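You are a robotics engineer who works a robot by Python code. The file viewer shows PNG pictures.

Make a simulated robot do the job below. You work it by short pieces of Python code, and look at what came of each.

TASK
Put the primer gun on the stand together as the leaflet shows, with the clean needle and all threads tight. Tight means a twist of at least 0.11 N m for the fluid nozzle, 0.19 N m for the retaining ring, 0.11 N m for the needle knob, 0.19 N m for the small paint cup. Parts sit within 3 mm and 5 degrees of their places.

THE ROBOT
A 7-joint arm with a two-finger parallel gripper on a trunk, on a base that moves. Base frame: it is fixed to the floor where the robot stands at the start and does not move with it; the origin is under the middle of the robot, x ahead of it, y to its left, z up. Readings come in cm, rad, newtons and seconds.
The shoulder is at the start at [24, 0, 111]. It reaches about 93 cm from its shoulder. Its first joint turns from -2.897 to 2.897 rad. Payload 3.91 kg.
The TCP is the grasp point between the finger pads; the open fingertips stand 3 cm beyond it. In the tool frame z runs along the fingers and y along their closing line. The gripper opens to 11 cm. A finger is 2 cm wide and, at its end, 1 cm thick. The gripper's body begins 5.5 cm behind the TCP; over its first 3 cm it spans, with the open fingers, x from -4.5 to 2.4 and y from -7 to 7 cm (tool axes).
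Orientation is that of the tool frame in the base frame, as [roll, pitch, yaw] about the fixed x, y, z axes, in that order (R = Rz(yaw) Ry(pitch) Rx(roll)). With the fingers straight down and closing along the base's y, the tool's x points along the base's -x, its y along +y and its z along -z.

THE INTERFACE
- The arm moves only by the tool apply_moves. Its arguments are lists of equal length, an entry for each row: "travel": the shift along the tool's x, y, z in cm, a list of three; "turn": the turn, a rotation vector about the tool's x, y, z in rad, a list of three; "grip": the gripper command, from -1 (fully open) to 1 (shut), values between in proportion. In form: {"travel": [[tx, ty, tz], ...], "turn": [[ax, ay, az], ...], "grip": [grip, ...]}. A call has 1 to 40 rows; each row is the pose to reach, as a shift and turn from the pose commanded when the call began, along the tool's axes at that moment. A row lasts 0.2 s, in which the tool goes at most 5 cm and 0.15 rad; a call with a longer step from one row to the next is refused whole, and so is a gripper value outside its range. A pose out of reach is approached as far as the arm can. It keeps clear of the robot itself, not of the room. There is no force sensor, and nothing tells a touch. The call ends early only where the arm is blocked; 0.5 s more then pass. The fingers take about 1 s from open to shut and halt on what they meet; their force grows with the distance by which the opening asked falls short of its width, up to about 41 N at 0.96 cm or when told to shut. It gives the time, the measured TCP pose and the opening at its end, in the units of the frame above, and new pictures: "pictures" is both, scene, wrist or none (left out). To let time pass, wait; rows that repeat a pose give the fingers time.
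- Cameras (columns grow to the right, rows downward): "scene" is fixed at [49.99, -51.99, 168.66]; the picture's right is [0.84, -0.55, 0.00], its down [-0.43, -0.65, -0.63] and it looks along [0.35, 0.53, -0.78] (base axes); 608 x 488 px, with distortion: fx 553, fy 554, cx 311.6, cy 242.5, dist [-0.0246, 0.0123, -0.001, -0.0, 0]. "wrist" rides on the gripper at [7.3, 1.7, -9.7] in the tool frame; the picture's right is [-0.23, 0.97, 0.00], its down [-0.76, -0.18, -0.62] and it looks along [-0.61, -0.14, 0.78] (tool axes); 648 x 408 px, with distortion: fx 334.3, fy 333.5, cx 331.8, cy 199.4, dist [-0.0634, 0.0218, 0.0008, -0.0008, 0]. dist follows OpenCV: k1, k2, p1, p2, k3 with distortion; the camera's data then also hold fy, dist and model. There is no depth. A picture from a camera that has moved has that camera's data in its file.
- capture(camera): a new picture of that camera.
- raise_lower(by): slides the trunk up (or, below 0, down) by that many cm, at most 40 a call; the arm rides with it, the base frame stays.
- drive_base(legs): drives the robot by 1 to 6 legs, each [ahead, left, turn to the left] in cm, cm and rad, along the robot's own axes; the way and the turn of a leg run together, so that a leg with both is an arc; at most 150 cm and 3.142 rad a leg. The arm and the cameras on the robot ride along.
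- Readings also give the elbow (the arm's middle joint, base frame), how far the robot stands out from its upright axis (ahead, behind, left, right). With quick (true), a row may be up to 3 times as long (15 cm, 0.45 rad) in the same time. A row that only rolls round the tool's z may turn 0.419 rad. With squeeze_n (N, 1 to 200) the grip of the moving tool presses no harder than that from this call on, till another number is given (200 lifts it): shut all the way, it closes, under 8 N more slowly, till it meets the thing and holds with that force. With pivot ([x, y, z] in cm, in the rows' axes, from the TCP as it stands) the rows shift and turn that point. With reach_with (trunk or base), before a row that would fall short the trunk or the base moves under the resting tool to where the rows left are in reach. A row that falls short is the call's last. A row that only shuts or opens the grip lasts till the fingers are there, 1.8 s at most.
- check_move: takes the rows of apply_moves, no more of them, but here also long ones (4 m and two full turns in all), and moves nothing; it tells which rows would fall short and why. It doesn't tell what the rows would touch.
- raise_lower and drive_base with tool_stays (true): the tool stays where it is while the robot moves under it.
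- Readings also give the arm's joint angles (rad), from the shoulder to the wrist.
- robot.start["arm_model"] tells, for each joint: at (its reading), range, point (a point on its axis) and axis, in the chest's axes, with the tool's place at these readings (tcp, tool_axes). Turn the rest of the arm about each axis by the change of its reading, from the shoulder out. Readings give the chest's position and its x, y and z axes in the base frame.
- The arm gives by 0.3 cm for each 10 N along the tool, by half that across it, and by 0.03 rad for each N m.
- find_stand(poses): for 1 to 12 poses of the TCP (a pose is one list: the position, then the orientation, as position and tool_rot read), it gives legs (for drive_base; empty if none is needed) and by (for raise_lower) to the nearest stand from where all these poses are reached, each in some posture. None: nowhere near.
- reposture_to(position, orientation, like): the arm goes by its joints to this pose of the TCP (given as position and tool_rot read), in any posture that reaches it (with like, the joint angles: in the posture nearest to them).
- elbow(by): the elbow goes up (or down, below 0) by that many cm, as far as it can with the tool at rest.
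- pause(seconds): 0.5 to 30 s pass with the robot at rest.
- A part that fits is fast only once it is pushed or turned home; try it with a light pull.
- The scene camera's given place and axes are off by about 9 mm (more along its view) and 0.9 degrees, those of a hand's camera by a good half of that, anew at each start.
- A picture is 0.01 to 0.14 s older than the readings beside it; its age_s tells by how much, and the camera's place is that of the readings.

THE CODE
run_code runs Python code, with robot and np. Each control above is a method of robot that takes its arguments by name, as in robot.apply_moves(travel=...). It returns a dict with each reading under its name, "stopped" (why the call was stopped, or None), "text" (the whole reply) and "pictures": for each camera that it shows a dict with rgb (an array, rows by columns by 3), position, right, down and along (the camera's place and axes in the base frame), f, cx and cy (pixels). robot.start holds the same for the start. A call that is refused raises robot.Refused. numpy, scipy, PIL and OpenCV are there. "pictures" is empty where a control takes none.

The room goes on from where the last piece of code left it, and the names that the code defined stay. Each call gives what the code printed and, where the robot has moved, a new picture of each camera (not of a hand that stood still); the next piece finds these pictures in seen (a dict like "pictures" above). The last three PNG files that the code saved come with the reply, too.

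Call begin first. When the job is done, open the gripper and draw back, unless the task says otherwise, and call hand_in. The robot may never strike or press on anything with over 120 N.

Request:
begin()

```text
The code runs in /workdir/runs/start0.
time_s: 0.0
position: [40.72, 16.52, 114.49]
tool_rot: [3.141, 0.001, -3.141]
finger_gap: 10.99
joint angles: [0.621, 1.951, -0.838, 2.37, -0.777, 1.738, -1.175]
elbow: [52.04, -16.92, 126.54]
trunk travel left (down, up): [-62.5, 5.7]
robot x, y, heading: [0.14, -0.13, -0.001]
stands out: [59.8, 34.0, 34.0, 34.0]
chest position: [14.01, -0.05, 110.96]
chest axes: [[1.0, 0.0, 0.0], [0.0, 1.0, 0.0], [0.0, 0.0, 1.0]]
at 0 s; pictures: scene, wrist
```

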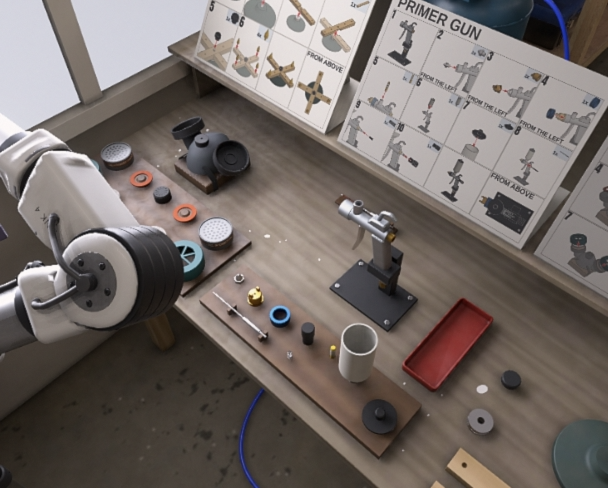

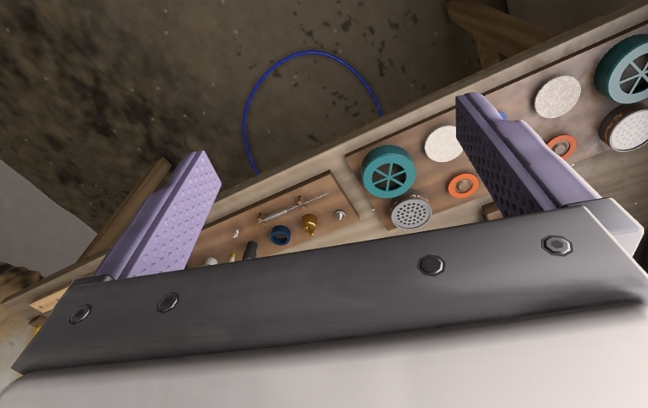

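```python
import PIL.Image as I, cv2, os
print(robot.start.keys())
for k,v in robot.start.items():
    if k!='pictures': print(k, v)
for c,p in robot.start['pictures'].items():
    print(c,{k:v for k,v in p.items() if k!='rgb'})
im=robot.start['pictures']['scene']['rgb']
I.fromarray(im[0:260,320:608]).resize((288*4,260*4),I.LANCZOS).save('a.png')
I.fromarray(im[180:470,180:510]).resize((330*4,290*4),I.LANCZOS).save('b.png')
```

```text
dict_keys(['stopped', 'text', 'time_s', 'position', 'tool_rot', 'finger_gap', 'joint angles', 'elbow', 'trunk travel left (down, up)', 'robot x, y, heading', 'stands out', 'chest position', 'chest axes', 'pictures', 'arm_model'])
stopped None
text time_s: 0.0
position: [40.72, 16.52, 114.49]
tool_rot: [3.141, 0.001, -3.141]
finger_gap: 10.99
joint angles: [0.621, 1.951, -0.838, 2.37, -0.777, 1.738, -1.175]
elbow: [52.04, -16.92, 126.54]
trunk travel left (down, up): [-62.5, 5.7]
robot x, y, heading: [0.14, -0.13, -0.001]
stands out: [59.8, 34.0, 34.0, 34.0]
chest position: [14.01, -0.05, 110.96]
chest axes: [[1.0, 0.0, 0.0], [0.0, 1.0, 0.0], [0.0, 0.0, 1.0]]
time_s 0.0
position [40.72, 16.52, 114.49]
tool_rot [3.141, 0.001, -3.141]
finger_gap 10.99
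joint angles [0.621, 1.951, -0.838, 2.37, -0.777, 1.738, -1.175]
elbow [52.04, -16.92, 126.54]
trunk travel left (down, up) [-62.5, 5.7]
robot x, y, heading [0.14, -0.13, -0.001]
stands out [59.8, 34.0, 34.0, 34.0]
chest position [14.01, -0.05, 110.96]
chest axes [[1.0, 0.0, 0.0], [0.0, 1.0, 0.0], [0.0, 0.0, 1.0]]
arm_model {'at': [0.62116, 1.95075, -0.83846, 2.36998, -0.77615, 1.73852, -1.17513], 'range': [[-2.86234, 2.86234], [-1.15192, 2.16421], [-2.56563, 2.56563], [0.03491, 2.56563], [-2.86234, 2.86234], [-2.00713, 2.00713], [-3.00197, 3.00197]], 'point': [[10.0, 0.0, 10.0], [10.0, 0.0, 0.0], [18.16, -5.84, 4.01], [38.0, -16.82, 15.54], [36.07, -5.77, 19.95], [26.76, 16.5, 24.04], [26.76, 16.5, 17.04]], 'axis': [[0.0, 0.0, -1.0], [-0.582, -0.8132, 0.0], [0.7552, -0.5405, 0.3709], [-0.6134, -0.3831, 0.6906], [-0.3801, 0.9097, 0.1671], [-0.9227, -0.3855, -0.0001], [0.0001, 0.0002, -1.0]], 'slides': [False, False, False, False, False, False, False], 'tcp': [26.76, 16.5, 3.54], 'tool_axes': [[-1.0, -0.0001, -0.0001], [-0.0001, 1.0, 0.0002], [0.0001, 0.0002, -1.0]]}
scene {'position': array([ 49.99, -51.99, 168.66]), 'right': array([ 0.8356, -0.5493,  0.    ]), 'down': array([-0.4264, -0.6486, -0.6305]), 'along': array([ 0.3463,  0.5268, -0.7762]), 'f': 553.0, 'cx': 311.6, 'cy': 242.5, 'fy': 554.0, 'dist': array([-0.0246,  0.0123, -0.001 , -0.    ,  0.    ]), 'model': 'radial', 'age_s': 0.043}
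wrist {'position': array([ 33.51,  18.14, 124.27]), 'right': array([2.274e-01, 9.738e-01, 7.000e-04]), 'down': array([ 0.7607, -0.178 ,  0.6242]), 'along': array([ 0.608 , -0.1414, -0.7813]), 'f': 334.3, 'cx': 331.8, 'cy': 199.4, 'fy': 333.5, 'dist': array([-0.0634,  0.0218,  0.0008, -0.0008,  0.    ]), 'model': 'radial', 'age_s': 0.03}
at 0 s; pictures: a.png, b.png
```

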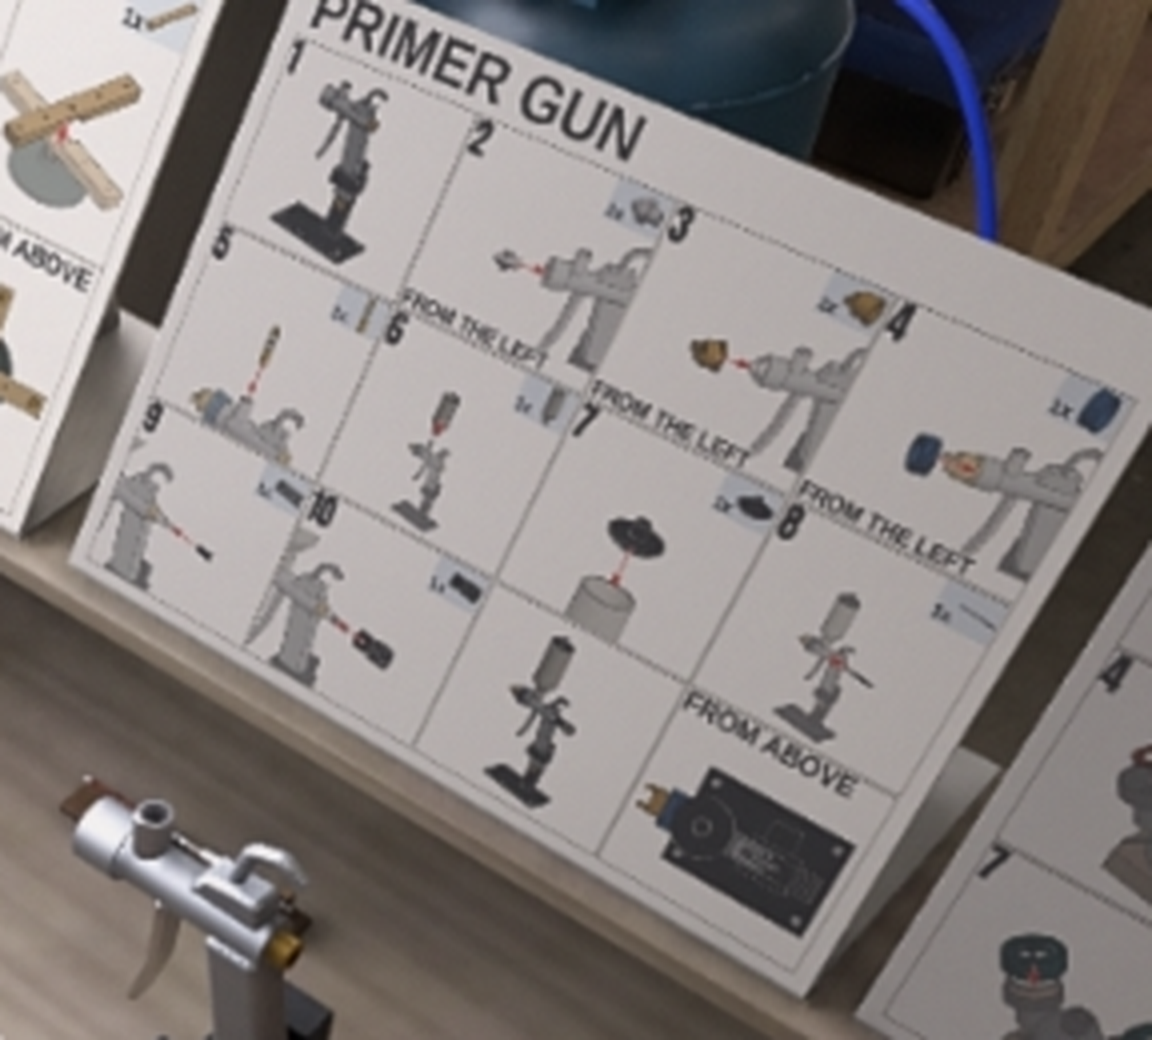

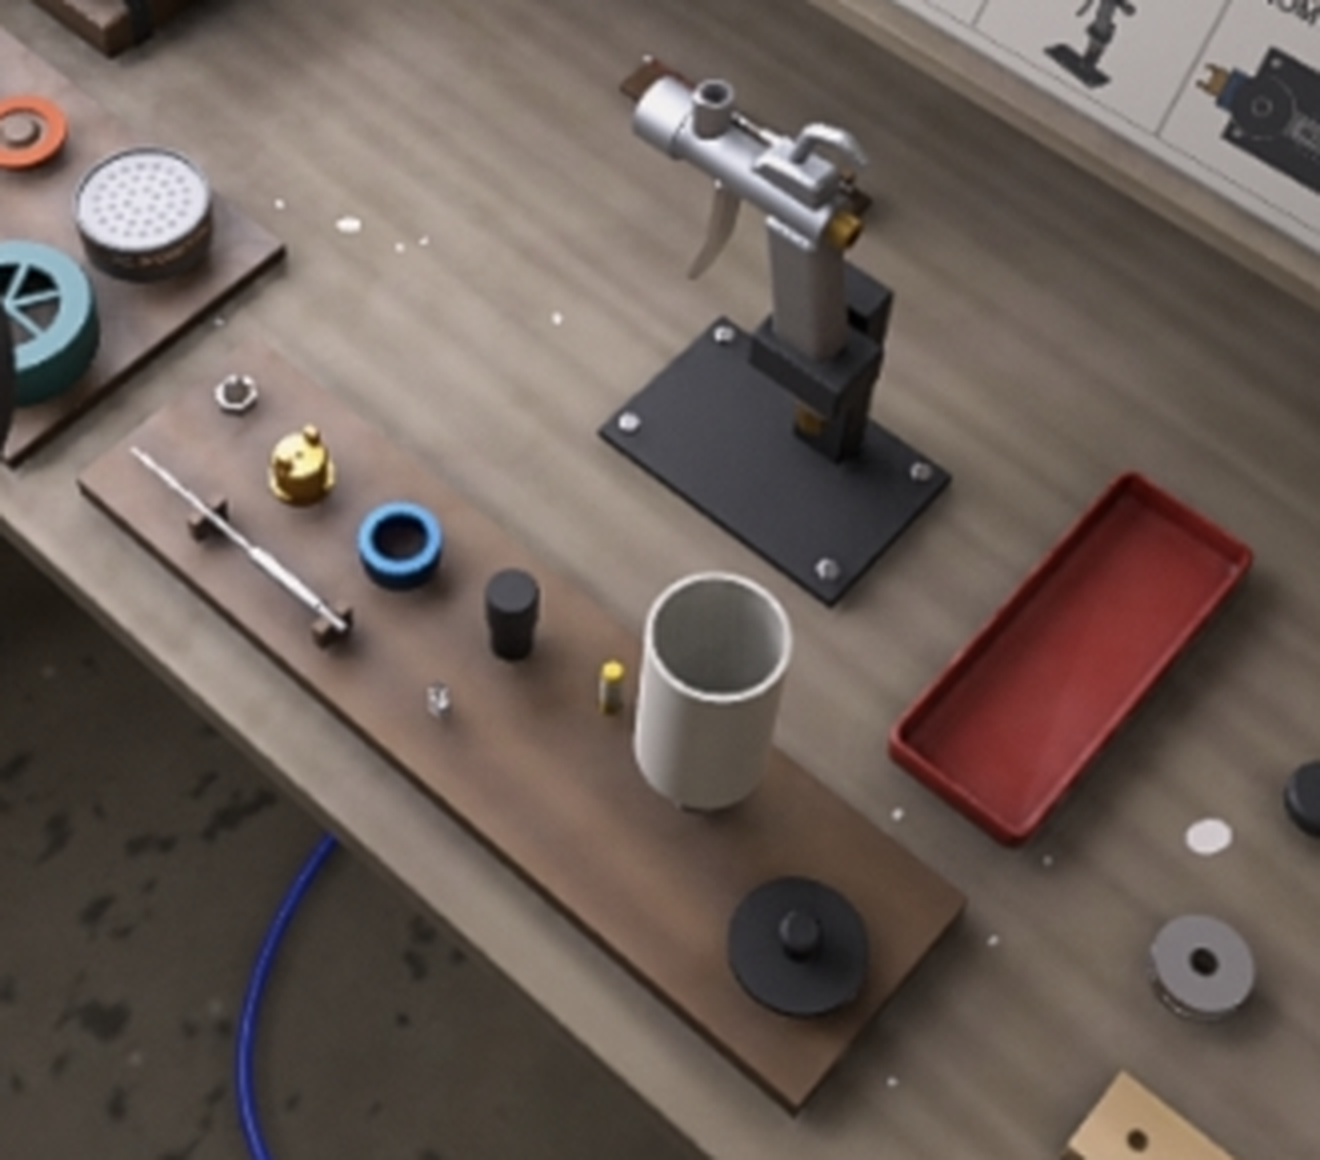

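```python
from scipy.spatial.transform import Rotation as Rot
from scipy.optimize import least_squares
np.set_printoptions(precision=3,suppress=True,linewidth=150)
def K(p): return np.array([[p['f'],0,p['cx']],[0,p['fy'],p['cy']],[0,0,1]])
def CR(p): return np.array([p['right'],p['down'],p['along']]).T
def ray(p,uv):
    x=cv2.undistortPoints(np.array([[uv]],float),K(p),p['dist'])[0,0]
    d=CR(p)@np.array([x[0],x[1],1.]); return np.array(p['position'],float),d/np.linalg.norm(d)
def proj(p,X):
    X=np.atleast_2d(np.array(X,float)); Xc=(X-p['position'])@CR(p)
    return cv2.projectPoints(Xc,np.zeros(3),np.zeros(3),K(p),p['dist'])[0][:,0]
def onz(p,uv,z):
    o,d=ray(p,uv); return o+d*(z-o[2])/d[2]
def tri(obs):
    A=np.zeros((3,3));b=np.zeros(3)
    for p,uv in obs:
        o,d=ray(p,uv);M=np.eye(3)-np.outer(d,d);A+=M;b+=M@o
    X=np.linalg.solve(A,b)
    return X,[np.round(proj(p,X)[0]-uv,1) for p,uv in obs]
S0=robot.start['pictures']['scene'];W0=robot.start['pictures']['wrist']
for n,a,b in [('ring',(280,315),(280,235)),('cap',(255,295),(310,222)),('noz',(239,278),(341,215)),('spring',(290,355),(237,232)),('corner',(200,301),(331,171))]:
    print(n,tri([(S0,a),(W0,b)]))
def crop(p,box,s,name):
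    im=p['rgb'] if isinstance(p,dict) else p
    x0,y0,x1,y1=box
    I.fromarray(im).crop(box).resize((int((x1-x0)*s),int((y1-y0)*s)),I.BICUBIC).save(name)
crop(W0,(190,140,450,280),5,'a.png')
```

```text
ring (array([75.66 , -2.015, 78.095]), [array([ 0.2, -0.4]), array([-0.3, -0.4])])
cap (array([73.872,  4.559, 78.01 ]), [array([-0. ,  0.1]), array([0., 0.])])
noz (array([73.541, 10.398, 77.585]), [array([ 0.4, -1.2]), array([-0.9, -1.1])])
spring (array([ 73.006, -10.024,  77.873]), [array([ 0.6, -1.3]), array([-0.9, -1.1])])
corner (array([64.664, 10.65 , 76.086]), [array([ 0.4, -0.7]), array([-0.6, -0.8])])
at 0 s; pictures: a.png
```

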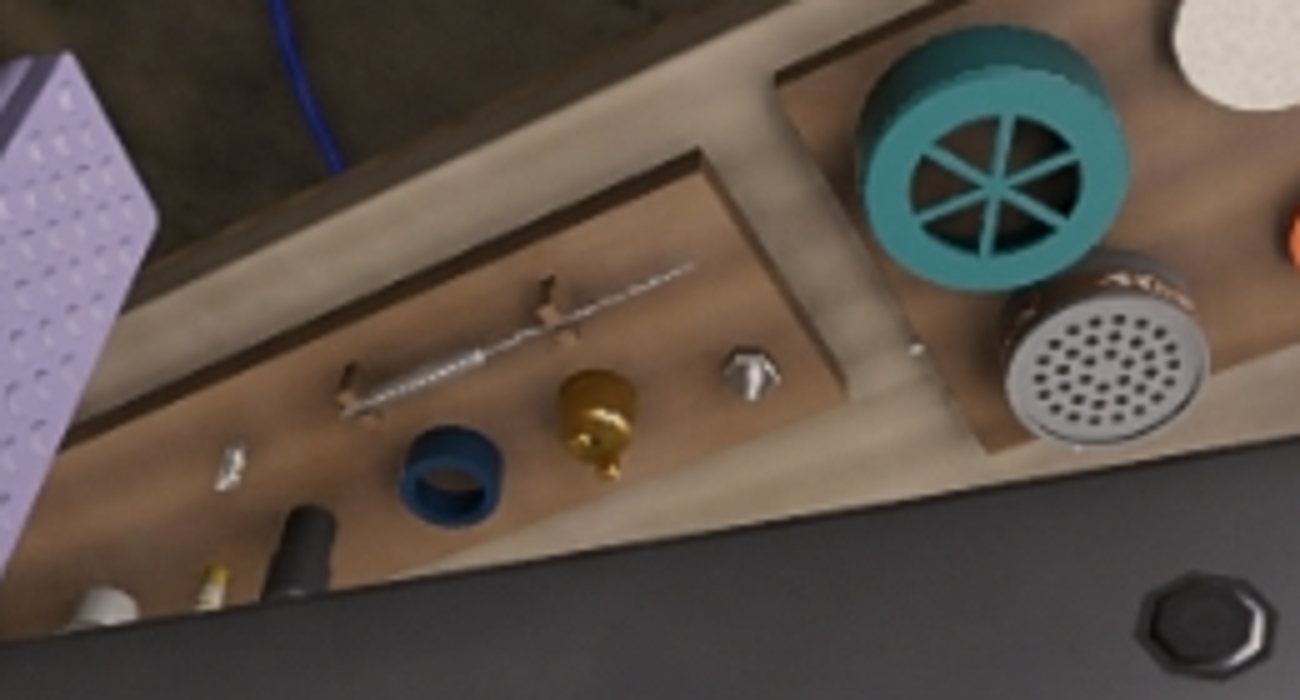

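```python
for n,uv,z in [('plate L',(330,288),75.5),('plate far',(361,259),75.5),('plate R',(417,299),75.5),('plate near',(388,331),75.5),('edge1',(182,312),75),('edge2',(359,470),75),('lid',(379,416),77),('cupbase',(355,378),76),('knob',(308,343),76),('filter',(332,357),76),('board',(378,458),76),('board',(421,406),76),('tray',(463,298),77),('tray',(403,366),77),('tray',(434,390),77),('tray',(493,319),77),('needle2',(342,200),76),('needle2',(396,230),76)]:
    print(n,onz(S0,uv,z))
for z in (88,90,92,94,96): print(z,onz(S0,(342,208),z),onz(S0,(392,238),z))
for z in (80,85,90): print(z,onz(S0,(338,142),z),onz(S0,(521,249),z))
print(robot.check_move.__doc__)
```

```text
plate L [88.14  -0.772 75.5  ]
plate far [97.831  1.726 75.5  ]
plate R [101.214 -12.57   75.5  ]
plate near [ 91.804 -15.131  75.5  ]
edge1 [60.551 10.875 75.   ]
edge2 [ 71.88  -32.857  75.   ]
lid [ 79.571 -27.93   77.   ]
cupbase [ 80.6   -19.676  76.   ]
knob [77.39  -9.073 76.   ]
filter [ 79.512 -13.952  76.   ]
board [ 75.395 -33.237  76.   ]
board [ 87.116 -30.286  76.   ]
tray [108.152 -18.047  77.   ]
tray [ 88.91  -22.923  77.   ]
tray [ 90.538 -29.531  77.   ]
tray [109.654 -24.809  77.   ]
needle2 [104.09   17.566  76.   ]
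needle2 [108.787   3.65   76.   ]
88 [95.828  6.785 88.   ] [99.291 -4.692 88.   ]
90 [94.691  5.328 90.   ] [98.068 -5.865 90.   ]
92 [93.555  3.87  92.   ] [96.846 -7.038 92.   ]
94 [92.418  2.413 94.   ] [95.624 -8.211 94.   ]
96 [91.281  0.956 96.   ] [94.401 -9.383 96.   ]
80 [112.097  30.838  80.   ] [124.506 -16.877  80.   ]
85 [108.594  26.167  85.   ] [120.303 -18.858  85.   ]
90 [105.092  21.496  90.   ] [116.101 -20.838  90.   ]
None
at 0 s; pictures: none, as the robot has not moved
```

```python
for uv in [(310,51),(246,130),(375,95),(270,68)]: print('hose',onz(W0,uv,0.5))
for uv in [(241,445),(255,485),(263,392)]: print('hose',onz(S0,uv,0.5))
AM=robot.start['arm_model']
qa=np.array(AM['at']);QR=np.array(AM['range']);AP=np.array(AM['point']);AX=np.array(AM['axis']);AX/=np.linalg.norm(AX,axis=1)[:,None]
def rv(v): return Rot.from_rotvec(np.array(v,float)).as_matrix()
def fk(q,allp=False):
    R=np.eye(3);t=np.zeros(3);pts=[]
    for i in range(7):
        pts.append(R@AP[i]+t)
        Ri=rv(AX[i]*(q[i]-qa[i]));ti=AP[i]-Ri@AP[i]
        t=R@ti+t;R=R@Ri
    p=R@np.array(AM['tcp'])+t;Rt=R@np.array(AM['tool_axes']).T
    return (p,Rt,np.array(pts)) if allp else (p,Rt)
def eul(R): return Rot.from_matrix(R).as_euler('xyz').tolist()
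def mat(e): return Rot.from_euler('xyz',e).as_matrix()
print(fk(qa,True))
print(fk(np.zeros(7),True))
ST={'r':robot.start}
def upd(r,sync=False):
    ST['r']=r;ST['p']=np.array(r['position']);ST['R']=mat(r['tool_rot']);ST['q']=np.array(r['joint angles'])
    if sync: ST['cp']=ST['p'].copy();ST['cR']=ST['R'].copy()
    return r
upd(robot.start,True);ST['g']=-1
r=robot.check_move(travel=[[-30,-10,0]],turn=[[0,-0.6,0]],grip=[-1]);print(r)
r=robot.capture(camera='wrist');print(r.keys());print(r['text'])
```

```text
hose [62.622  3.548  0.5  ]
hose [ 86.398 -30.106   0.5  ]
hose [83.812 23.416  0.5  ]
hose [ 64.989 -12.18    0.5  ]
hose [63.773  7.925  0.5  ]
hose [61.569 -4.478  0.5  ]
hose [77.927 18.996  0.5  ]
(array([26.76, 16.5 ,  3.54]), array([[-1., -0.,  0.],
       [-0.,  1.,  0.],
       [-0.,  0., -1.]]), array([[ 10.  ,   0.  ,  10.  ],
       [ 10.  ,   0.  ,   0.  ],
       [ 18.16,  -5.84,   4.01],
       [ 38.  , -16.82,  15.54],
       [ 36.07,  -5.77,  19.95],
       [ 26.76,  16.5 ,  24.04],
       [ 26.76,  16.5 ,  17.04]]))
(array([  9.989,  -0.007, -92.505]), array([[-1., -0.,  0.],
       [-0.,  1., -0.],
       [-0., -0., -1.]]), array([[ 10.   ,   0.   ,  10.   ],
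       [ 10.   ,   0.   ,   0.   ],
       [ 10.002,   0.   , -10.806],
       [ 13.523,   0.   , -36.   ],
       [  9.988,   0.003, -47.523],
       [  9.989,  -0.003, -72.005],
       [  9.99 ,  -0.005, -79.005]]))
{'stopped': None, 'text': 'every row is in reach', 'every row is in reach': '', 'pictures': {}}
dict_keys(['stopped', 'text', 'taken', 'pictures'])
taken
at 0 s; pictures: scene, wrist
```

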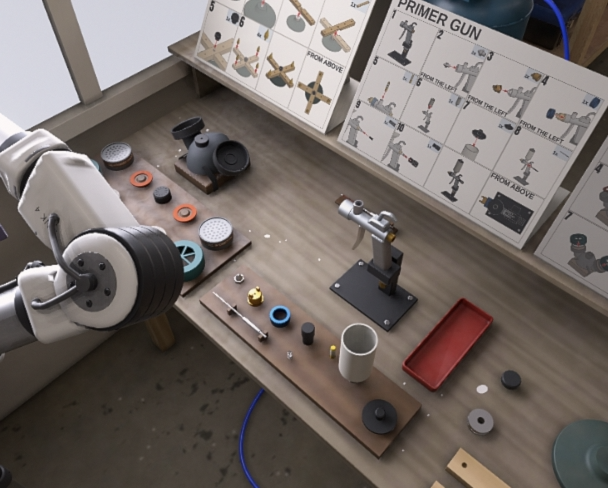

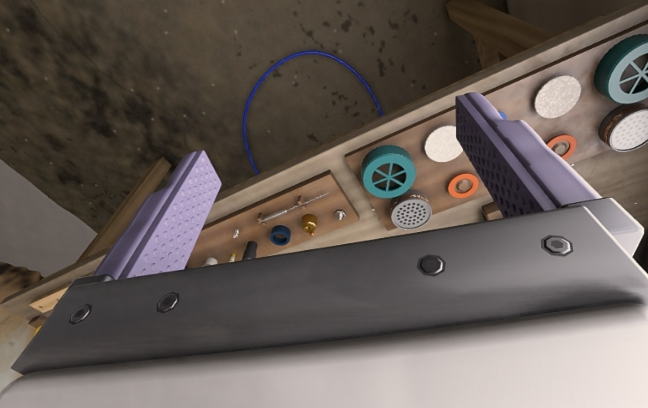

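```python
import pickle,time
LOG=[]
def keep(r,tag=''):
    p=r['pictures'].get('wrist')
    if p is not None:
        p=dict(p);p['tp']=ST['p'].copy();p['tR']=ST['R'].copy();p['tag']=tag;p['q']=ST['q'].copy();p['gap']=ST['r']['finger_gap'];LOG.append(p);ST['w']=p
    if 'scene' in r['pictures']: ST['s']=r['pictures']['scene']
def rows_to(ways,step=4.5,ang=0.14):
    # ways: list of (p,R,grip); rows relative to the commanded pose
    p0,R0=ST['cp'],ST['cR'];pa,Ra=p0,R0;T=[];U=[];G=[];P=[]
    for p,R,g in ways:
        w=Rot.from_matrix(Ra.T@R).as_rotvec()
        n=max(1,int(np.ceil(np.linalg.norm(p-pa)/step-1e-9)),int(np.ceil(np.linalg.norm(w)/ang-1e-9)))
        for k in range(1,n+1):
            P.append((pa+(p-pa)*k/n,Ra@rv(w*k/n),g))
        pa,Ra=p,R
    return P
def run_rows(P,pics='none',tag='',verbose=True,**kw):
    for s in range(0,len(P),40):
        ch=P[s:s+40];p0,R0=ST['cp'],ST['cR']
        T=[(R0.T@(p-p0)).tolist() for p,R,g in ch];U=[Rot.from_matrix(R0.T@R).as_rotvec().tolist() for p,R,g in ch];G=[float(g) for p,R,g in ch]
        last=s+40>=len(P)
        r=robot.apply_moves(travel=T,turn=U,grip=G,pictures=pics if last else 'none',**kw);upd(r)
        ST['cp'],ST['cR'],ST['g']=ch[-1][0].copy(),ch[-1][1].copy(),ch[-1][2]
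        keep(r,tag)
        if r['stopped']:
            print('STOPPED',r['stopped'],r['text']);upd(r,True);return r
    if verbose: stat()
    return r
def stat():
    r=ST['r'];e=Rot.from_matrix(ST['cR'].T@ST['R']).as_rotvec()
    print('t',r['time_s'],'p',ST['p'],'err',ST['p']-ST['cp'],'rerr',e,'gap',r['finger_gap'],'q',ST['q'])
def go(p=None,R=None,g=None,step=4.5,ang=0.14,pics='none',tag='',**kw):
    p=ST['cp'] if p is None else np.array(p,float);R=ST['cR'] if R is None else R;g=ST['g'] if g is None else g
    return run_rows(rows_to([(p,R,g)],step,ang),pics,tag,**kw)
def snap(tag=''):
    r=robot.capture(camera='wrist');keep(r,tag);return ST['w']
def frame(z,x):
    z=np.array(z,float);z/=np.linalg.norm(z);x=np.array(x,float);x=x-z*(x@z);x/=np.linalg.norm(x);return np.array([x,np.cross(z,x),z]).T
r=robot.drive_base(legs=[[0,0,0.253],[12,-24,0]]);upd(r,True);print(r['text'])
```

```text
time_s: 3.5
position: [52.88, 6.07, 114.47]
tool_rot: [-3.141, 0.001, -2.888]
finger_gap: 10.99
joint angles: [0.621, 1.951, -0.838, 2.37, -0.777, 1.738, -1.175]
elbow: [72.49, -23.34, 126.6]
trunk travel left (down, up): [-62.5, 5.7]
robot x, y, heading: [17.71, -20.47, 0.251]
stands out: [59.7, 34.0, 34.0, 34.0]
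chest position: [31.04, -16.65, 110.96]
chest axes: [[0.9683, 0.2496, 0.0002], [-0.2496, 0.9683, -0.0006], [-0.0003, 0.0005, 1.0]]
at 3 s; pictures: scene, wrist
```

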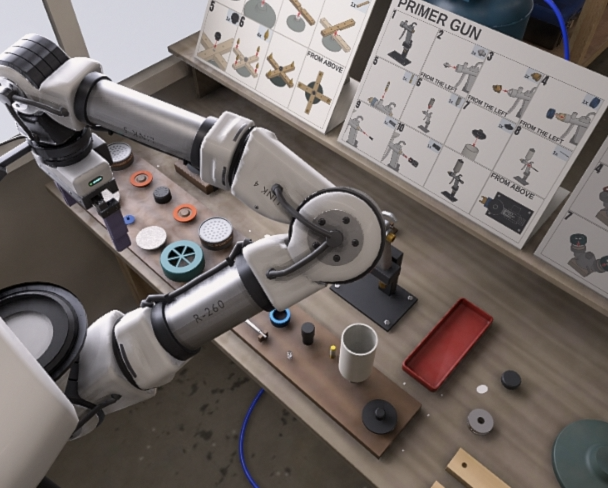

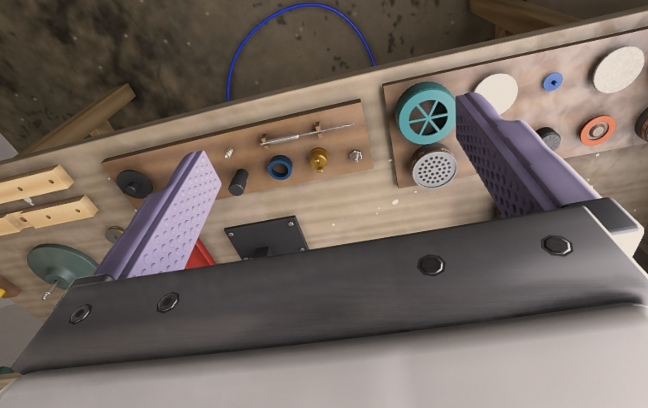

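```python
keep(r,'start2')
th=0.253;U=np.array([np.cos(th),np.sin(th),0]);V=np.array([-np.sin(th),np.cos(th),0]);Z=np.array([0,0,1.])
def down(pitch=0,yaw=0):
    # tool down, camera toward the robot; pitch tilts fingers forward
    return rv(Z*(th+yaw))@rv([0,-pitch,0])@np.diag([-1.,1,-1])
go([76,-6,116],down(0.0),pics='wrist',tag='s1');crop(ST['w'],(0,0,648,300),2,'a.png')
go([95,-3,116],down(0.85),pics='wrist',tag='s2');print(ST['r']['elbow'])
```

```text
t 5.2 p [ 76.01  -6.18 116.14] err [ 0.01 -0.18  0.14] rerr [-0.001 -0.001 -0.001] gap 10.99 q [ 1.119  1.873 -1.026  2.023 -1.035  1.892 -2.065]
t 7.1 p [ 95.02  -3.2  116.09] err [ 0.02 -0.2   0.09] rerr [-0.002  0.001 -0.001] gap 10.99 q [ 1.115  1.765 -1.173  2.026 -1.915  1.346 -2.157]
[66.11, -38.5, 119.1]
at 7 s; pictures: scene, wrist, a.png
```

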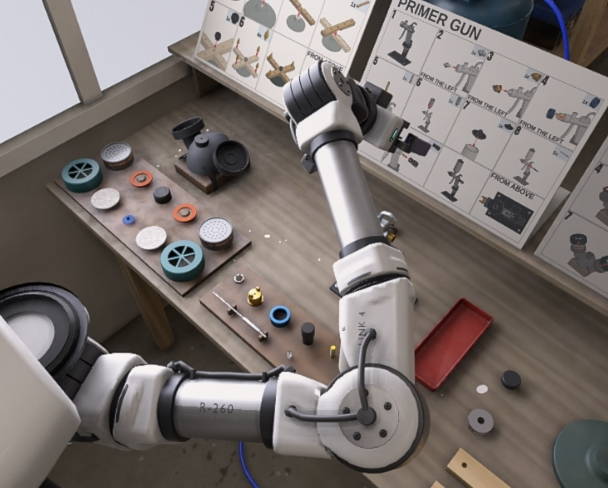

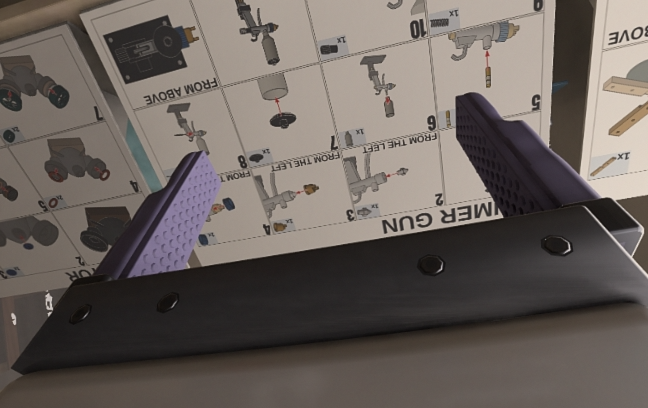

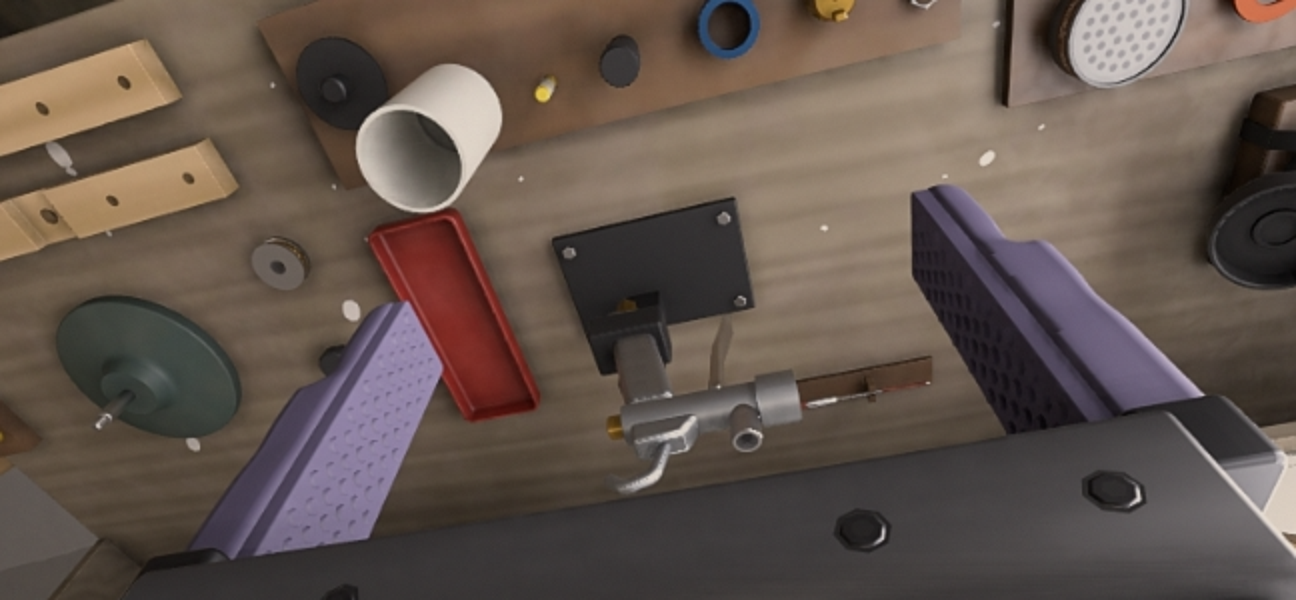

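```python
w=ST['w']
pts=[]
for n,a,b in [('5',(375,61),(538,101)),('10',(401,127),(419,28)),('8',(516,131),(243,161)),('3',(490,56),(352,212)),('2',(439,34),(439,199))]:
    X,e=tri([(S0,a),(w,b)]);print(n,X,e);pts.append(X)
pts=np.array(pts);c=pts.mean(0);print(c,np.linalg.svd(pts-c)[2])
I.fromarray(w['rgb'][0:270,70:570]).rotate(180).resize((1500,810),I.BICUBIC).save('a.png')
```

```text
5 [110.834  19.125 109.105] [array([-1.4, -0.7]), array([-3.5, -0. ])]
10 [109.996   8.544 101.108] [array([-0.6, -1.7]), array([-3.2, -2.2])]
8 [119.004  -9.583 108.717] [array([-0.2, -2.5]), array([-3.1, -2.5])]
3 [121.203   1.466 116.149] [array([-1. , -1.9]), array([-2.7, -1.4])]
2 [117.92   10.771 116.519] [array([-0.9, -0.9]), array([-1.9, -0.6])]
[115.792   6.065 110.32 ] [[ 0.35  -0.928  0.125]
 [-0.429 -0.278 -0.859]
 [ 0.833  0.247 -0.496]]
at 7 s; pictures: a.png
```

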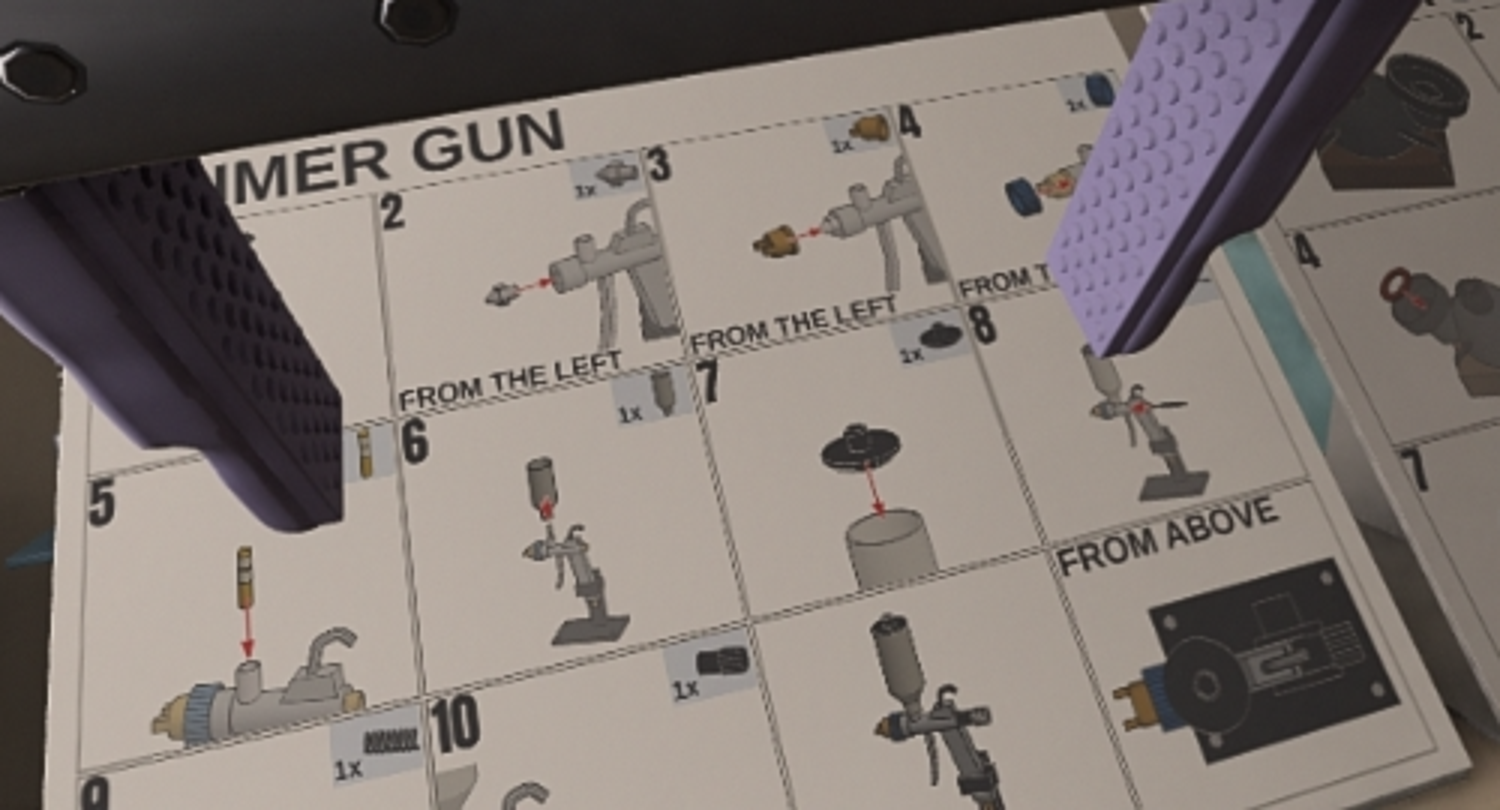

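```python
w=ST['w']
CAMP=w['tR'].T@(w['position']-w['tp']);CAMR=w['tR'].T@CR(w);print(CAMP,CAMR)
def lookpose(X,d,R,uv=(335,110)):
    x=np.array([(uv[0]-331.8)/334.3,(uv[1]-199.4)/333.5,1]);x/=np.linalg.norm(x)
    return np.array(X)-R@(CAMP+d*CAMR@x)
LC=c.copy();LN=np.array([0.833,0.247,-0.496]);LX=np.cross(LN,Z);LX/=np.linalg.norm(LX);LY=np.cross(LN,LX)
print(LX,LY)
def rect(p,x0,x1,y0,y1,s):
    xs,ys=np.meshgrid(np.arange(x0,x1,1/s),np.arange(y0,y1,1/s))
    X=LC+xs.reshape(-1,1)*LX+ys.reshape(-1,1)*LY
    uv=proj(p,X).astype(np.float32).reshape(xs.shape+(2,))
    return cv2.remap(p['rgb'],uv[...,0],uv[...,1],cv2.INTER_CUBIC)
I.fromarray(rect(w,-20,32,-16,24,20)).save('a.png')
R=down(0.65)
for a,b in [(0,-2),(11,-2),(-8,8),(20,12)]:
    X=LC+a*LX+b*LY;p=lookpose(X,19,R);print(a,b,p,[(LC-(p+R@np.array(t)))@LN for t in ([0,6,3],[-4.5,0,-5.5])])
```

```text
[ 7.252  1.71  -9.585] [[-0.228 -0.763 -0.605]
 [ 0.974 -0.177 -0.143]
 [ 0.003 -0.622  0.783]]
[ 0.284 -0.959  0.   ] [-0.476 -0.141 -0.869]
0 -2 [112.067   5.016 118.218] [np.float64(4.333983021887622), np.float64(10.580866848153534)]
11 -2 [115.194  -5.53  118.218] [np.float64(4.333983021887627), np.float64(10.580866848153537)]
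-8 8 [105.038  11.276 109.529] [np.float64(4.333983021887623), np.float64(10.580866848153532)]
20 12 [111.095 -16.132 106.054] [np.float64(4.333983021887611), np.float64(10.580866848153523)]
at 7 s; pictures: a.png
```

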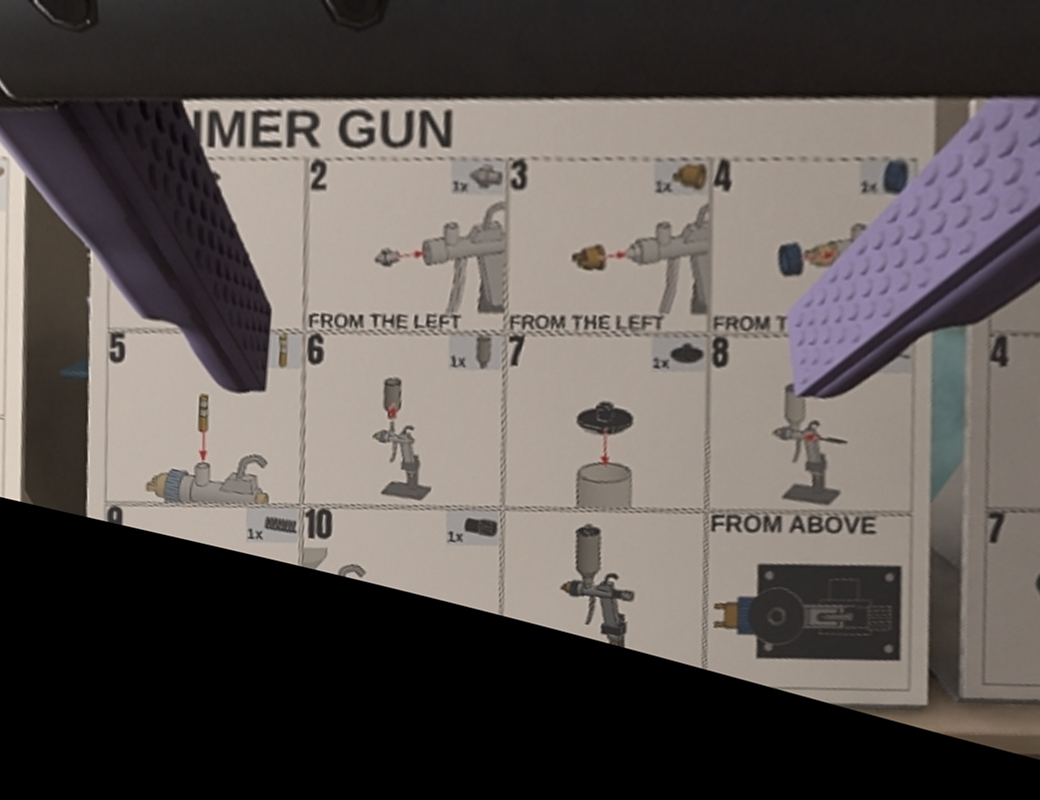

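```python
R=down(0.65)
def enh(im):
    im=im.astype(float);m=np.percentile(im,97);return np.clip(255*(im/m*0.93)**0.8,0,255).astype(np.uint8)
go(lookpose(LC+10*LX-3*LY,20,R),R,pics='wrist',tag='L1');I.fromarray(enh(rect(ST['w'],-5,27,-9,8,48))).save('a.png')
R=down(0.55)
go(lookpose(LC-6*LX+9*LY,21,R),R,pics='wrist',tag='L2');I.fromarray(enh(rect(ST['w'],-16,6,0,20,55))).save('b.png')
go(lookpose(LC+17*LX+11*LY,21,R),R,pics='wrist',tag='L3');I.fromarray(enh(rect(ST['w'],5,27,0,20,55))).save('c.png')
```

```text
t 8.5 p [114.63  -4.63 119.45] err [ 0.103 -0.065 -0.131] rerr [0.    0.007 0.004] gap 10.99 q [ 0.649  1.85  -1.276  0.969 -1.724  1.363 -2.786]
t 10.1 p [104.17   8.96 110.32] err [ 0.033 -0.174  0.048] rerr [ 0.004 -0.    -0.001] gap 10.99 q [ 0.611  1.78  -1.374  1.422 -1.801  1.426 -2.306]
t 11.8 p [109.82 -13.48 108.49] err [ 0.096 -0.281 -0.045] rerr [ 0.003 -0.    -0.001] gap 10.99 q [ 0.963  1.686 -1.319  1.363 -1.731  1.335 -2.724]
at 12 s; pictures: scene, wrist, a.png, b.png, c.png
```

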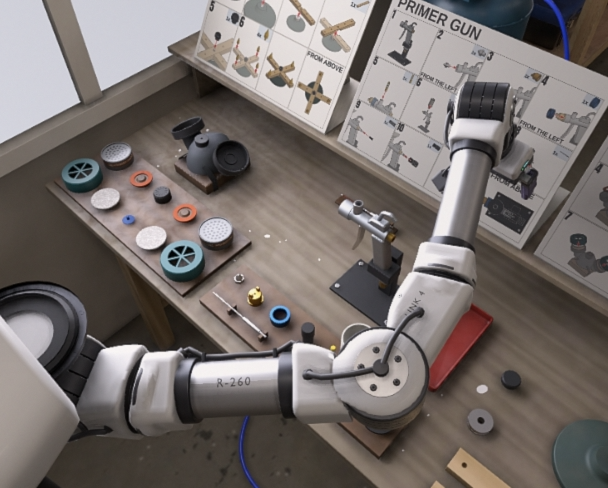

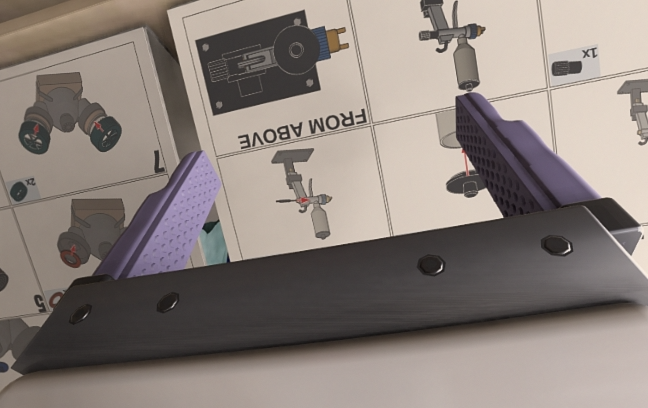

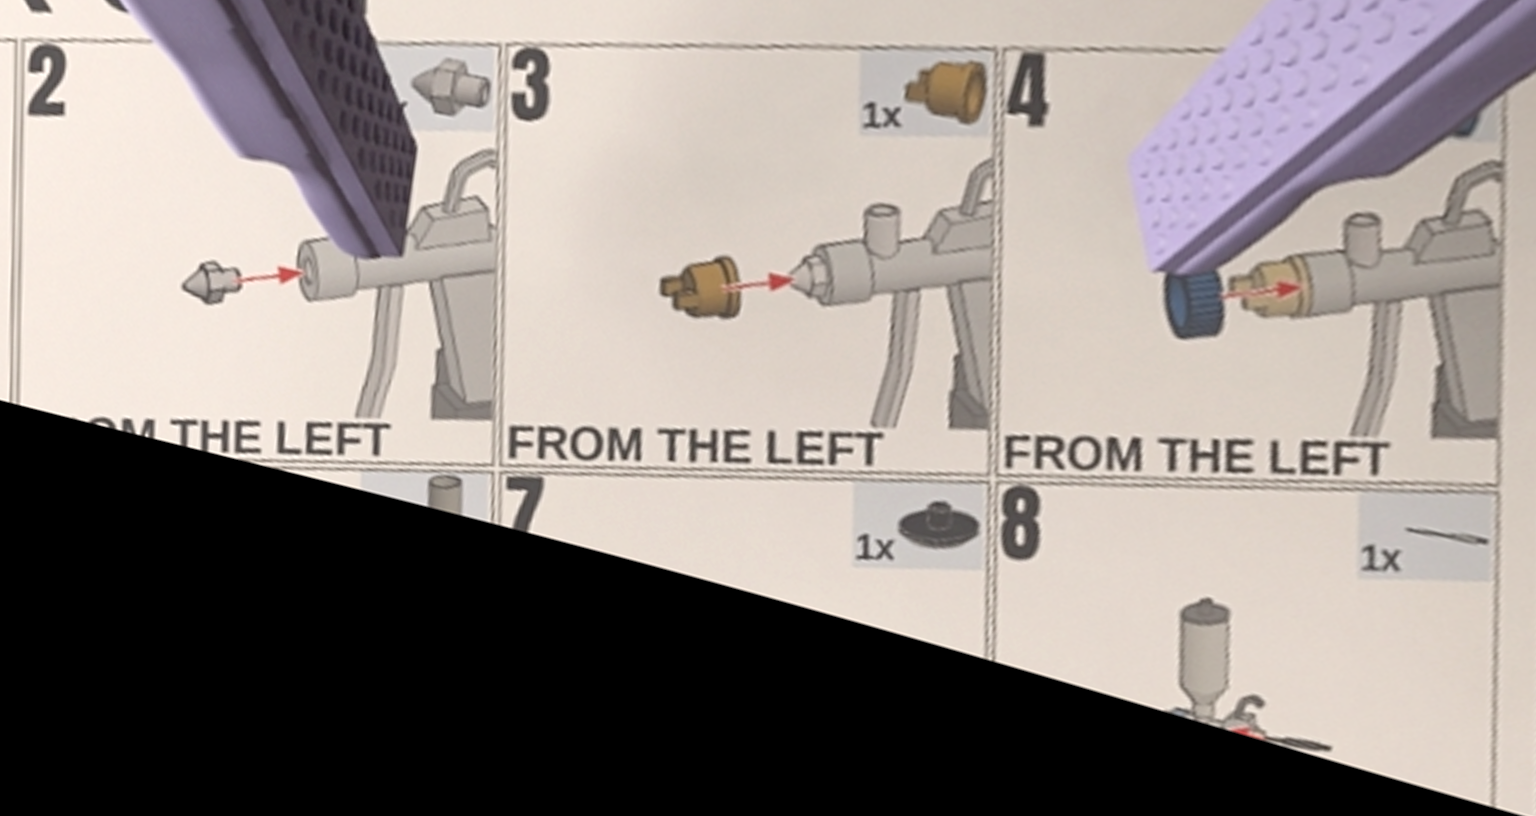

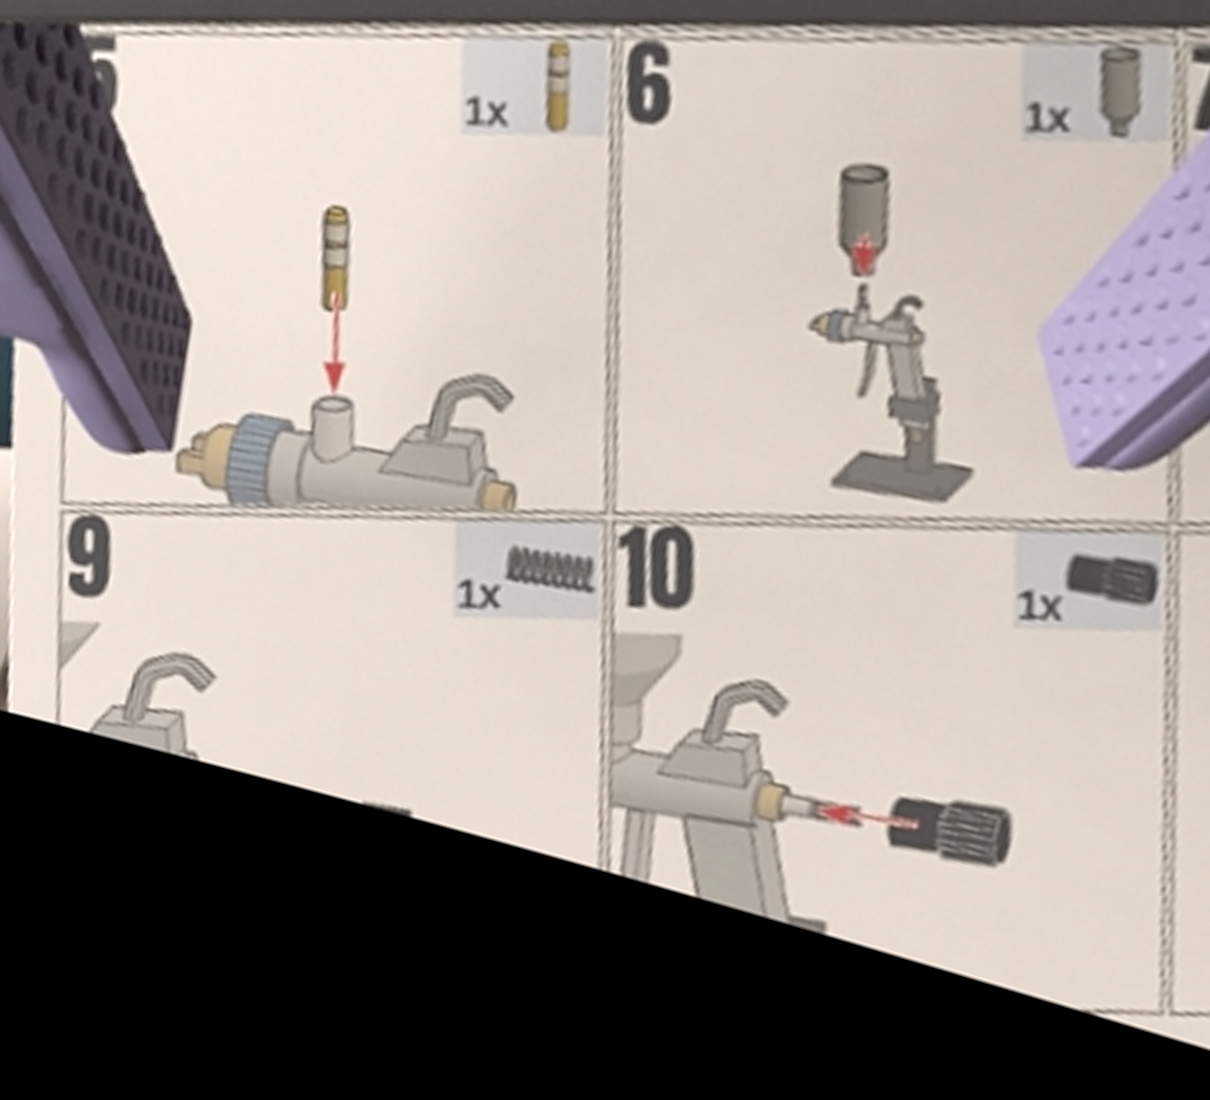

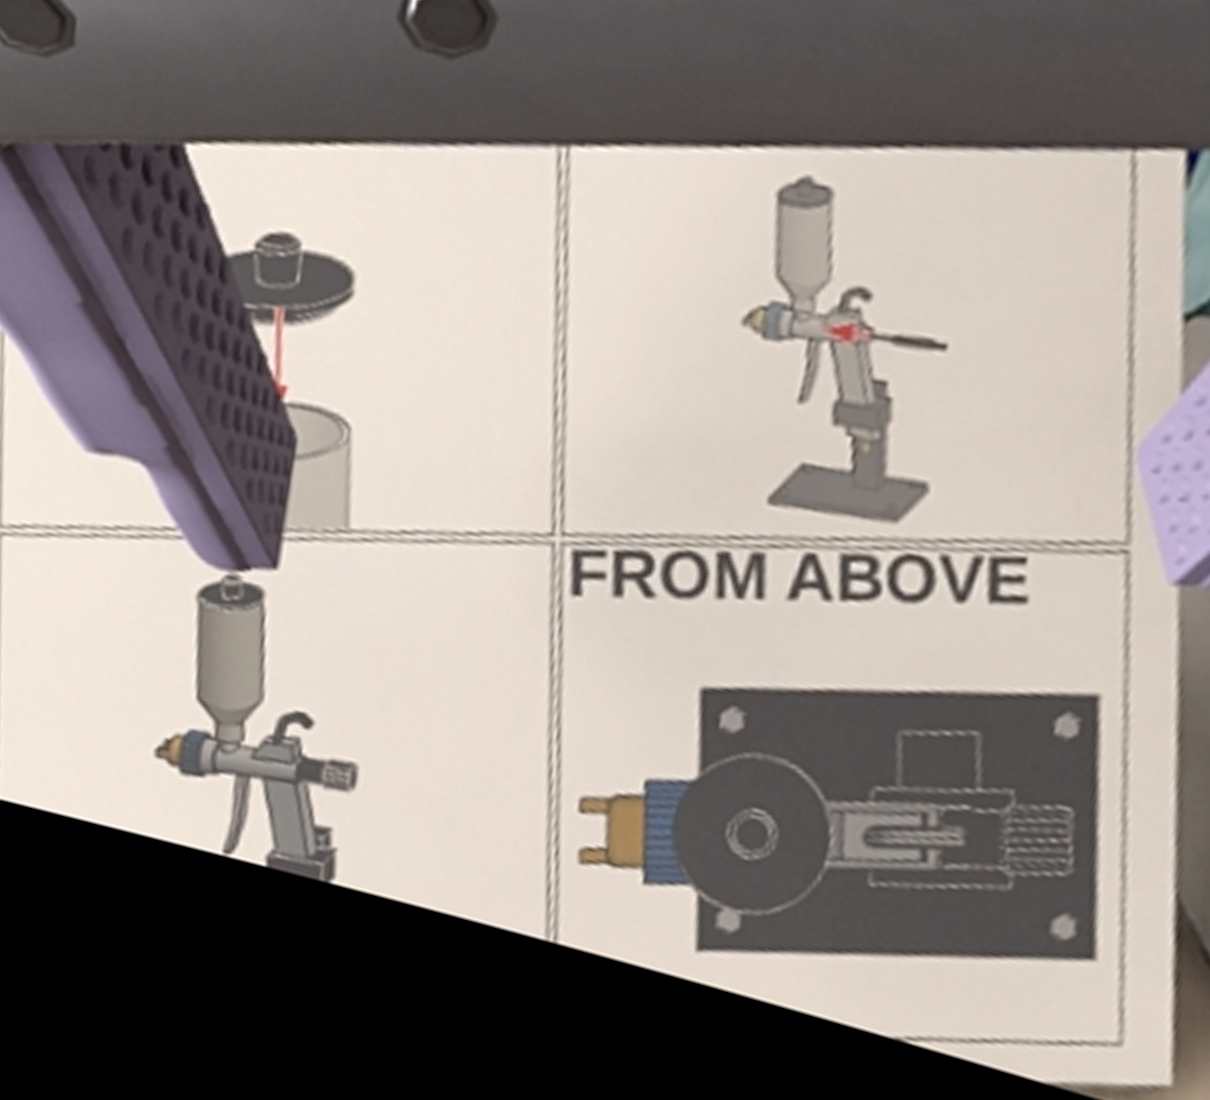

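```python
R=down(0.45)
p=lookpose(LC-7*LX+14*LY,21,R);print(p)
go(p+[0,0,4],R);go(p,R,pics='wrist',tag='L4');I.fromarray(enh(rect(ST['w'],-16,6,9,20,70))).save('a.png')
go([90,0,116],down(0.1))
R=down(-0.15)
p=lookpose([74,0,77],27,R);print(p)
go(p+[0,0,12],R);go(p,R,pics='wrist',tag='P1');crop(ST['w'],(100,0,600,260),3,'b.png');print(ST['r']['elbow'])
```

```text
[102.254   9.589 106.472]
t 13.4 p [102.47   9.49 110.44] err [ 0.216 -0.099 -0.032] rerr [0.004 0.003 0.001] gap 10.99 q [ 0.581  1.798 -1.365  1.388 -1.714  1.51  -2.318]
t 14.1 p [102.43   9.42 106.46] err [ 0.176 -0.169 -0.012] rerr [ 0.003  0.002 -0.001] gap 10.99 q [ 0.6    1.747 -1.41   1.44  -1.756  1.457 -2.285]
t 15.5 p [ 90.15  -0.01 115.9 ] err [ 0.15 -0.01 -0.1 ] rerr [ 0.001 -0.001 -0.002] gap 10.99 q [ 0.831  1.901 -1.223  1.599 -1.295  1.826 -2.283]
[72.944  0.298 92.5  ]
t 16.9 p [ 72.96   0.09 104.44] err [ 0.016 -0.208 -0.06 ] rerr [ 0.002 -0.006 -0.003] gap 10.99 q [ 0.956  1.772 -1.285  2.149 -1.105  1.74  -1.881]
t 17.9 p [72.99  0.11 92.56] err [ 0.046 -0.188  0.06 ] rerr [-0.     0.001 -0.003] gap 10.99 q [ 0.958  1.634 -1.557  2.222 -1.368  1.59  -1.881]
[70.43, -34.61, 113.62]
at 18 s; pictures: scene, wrist, a.png, b.png
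```

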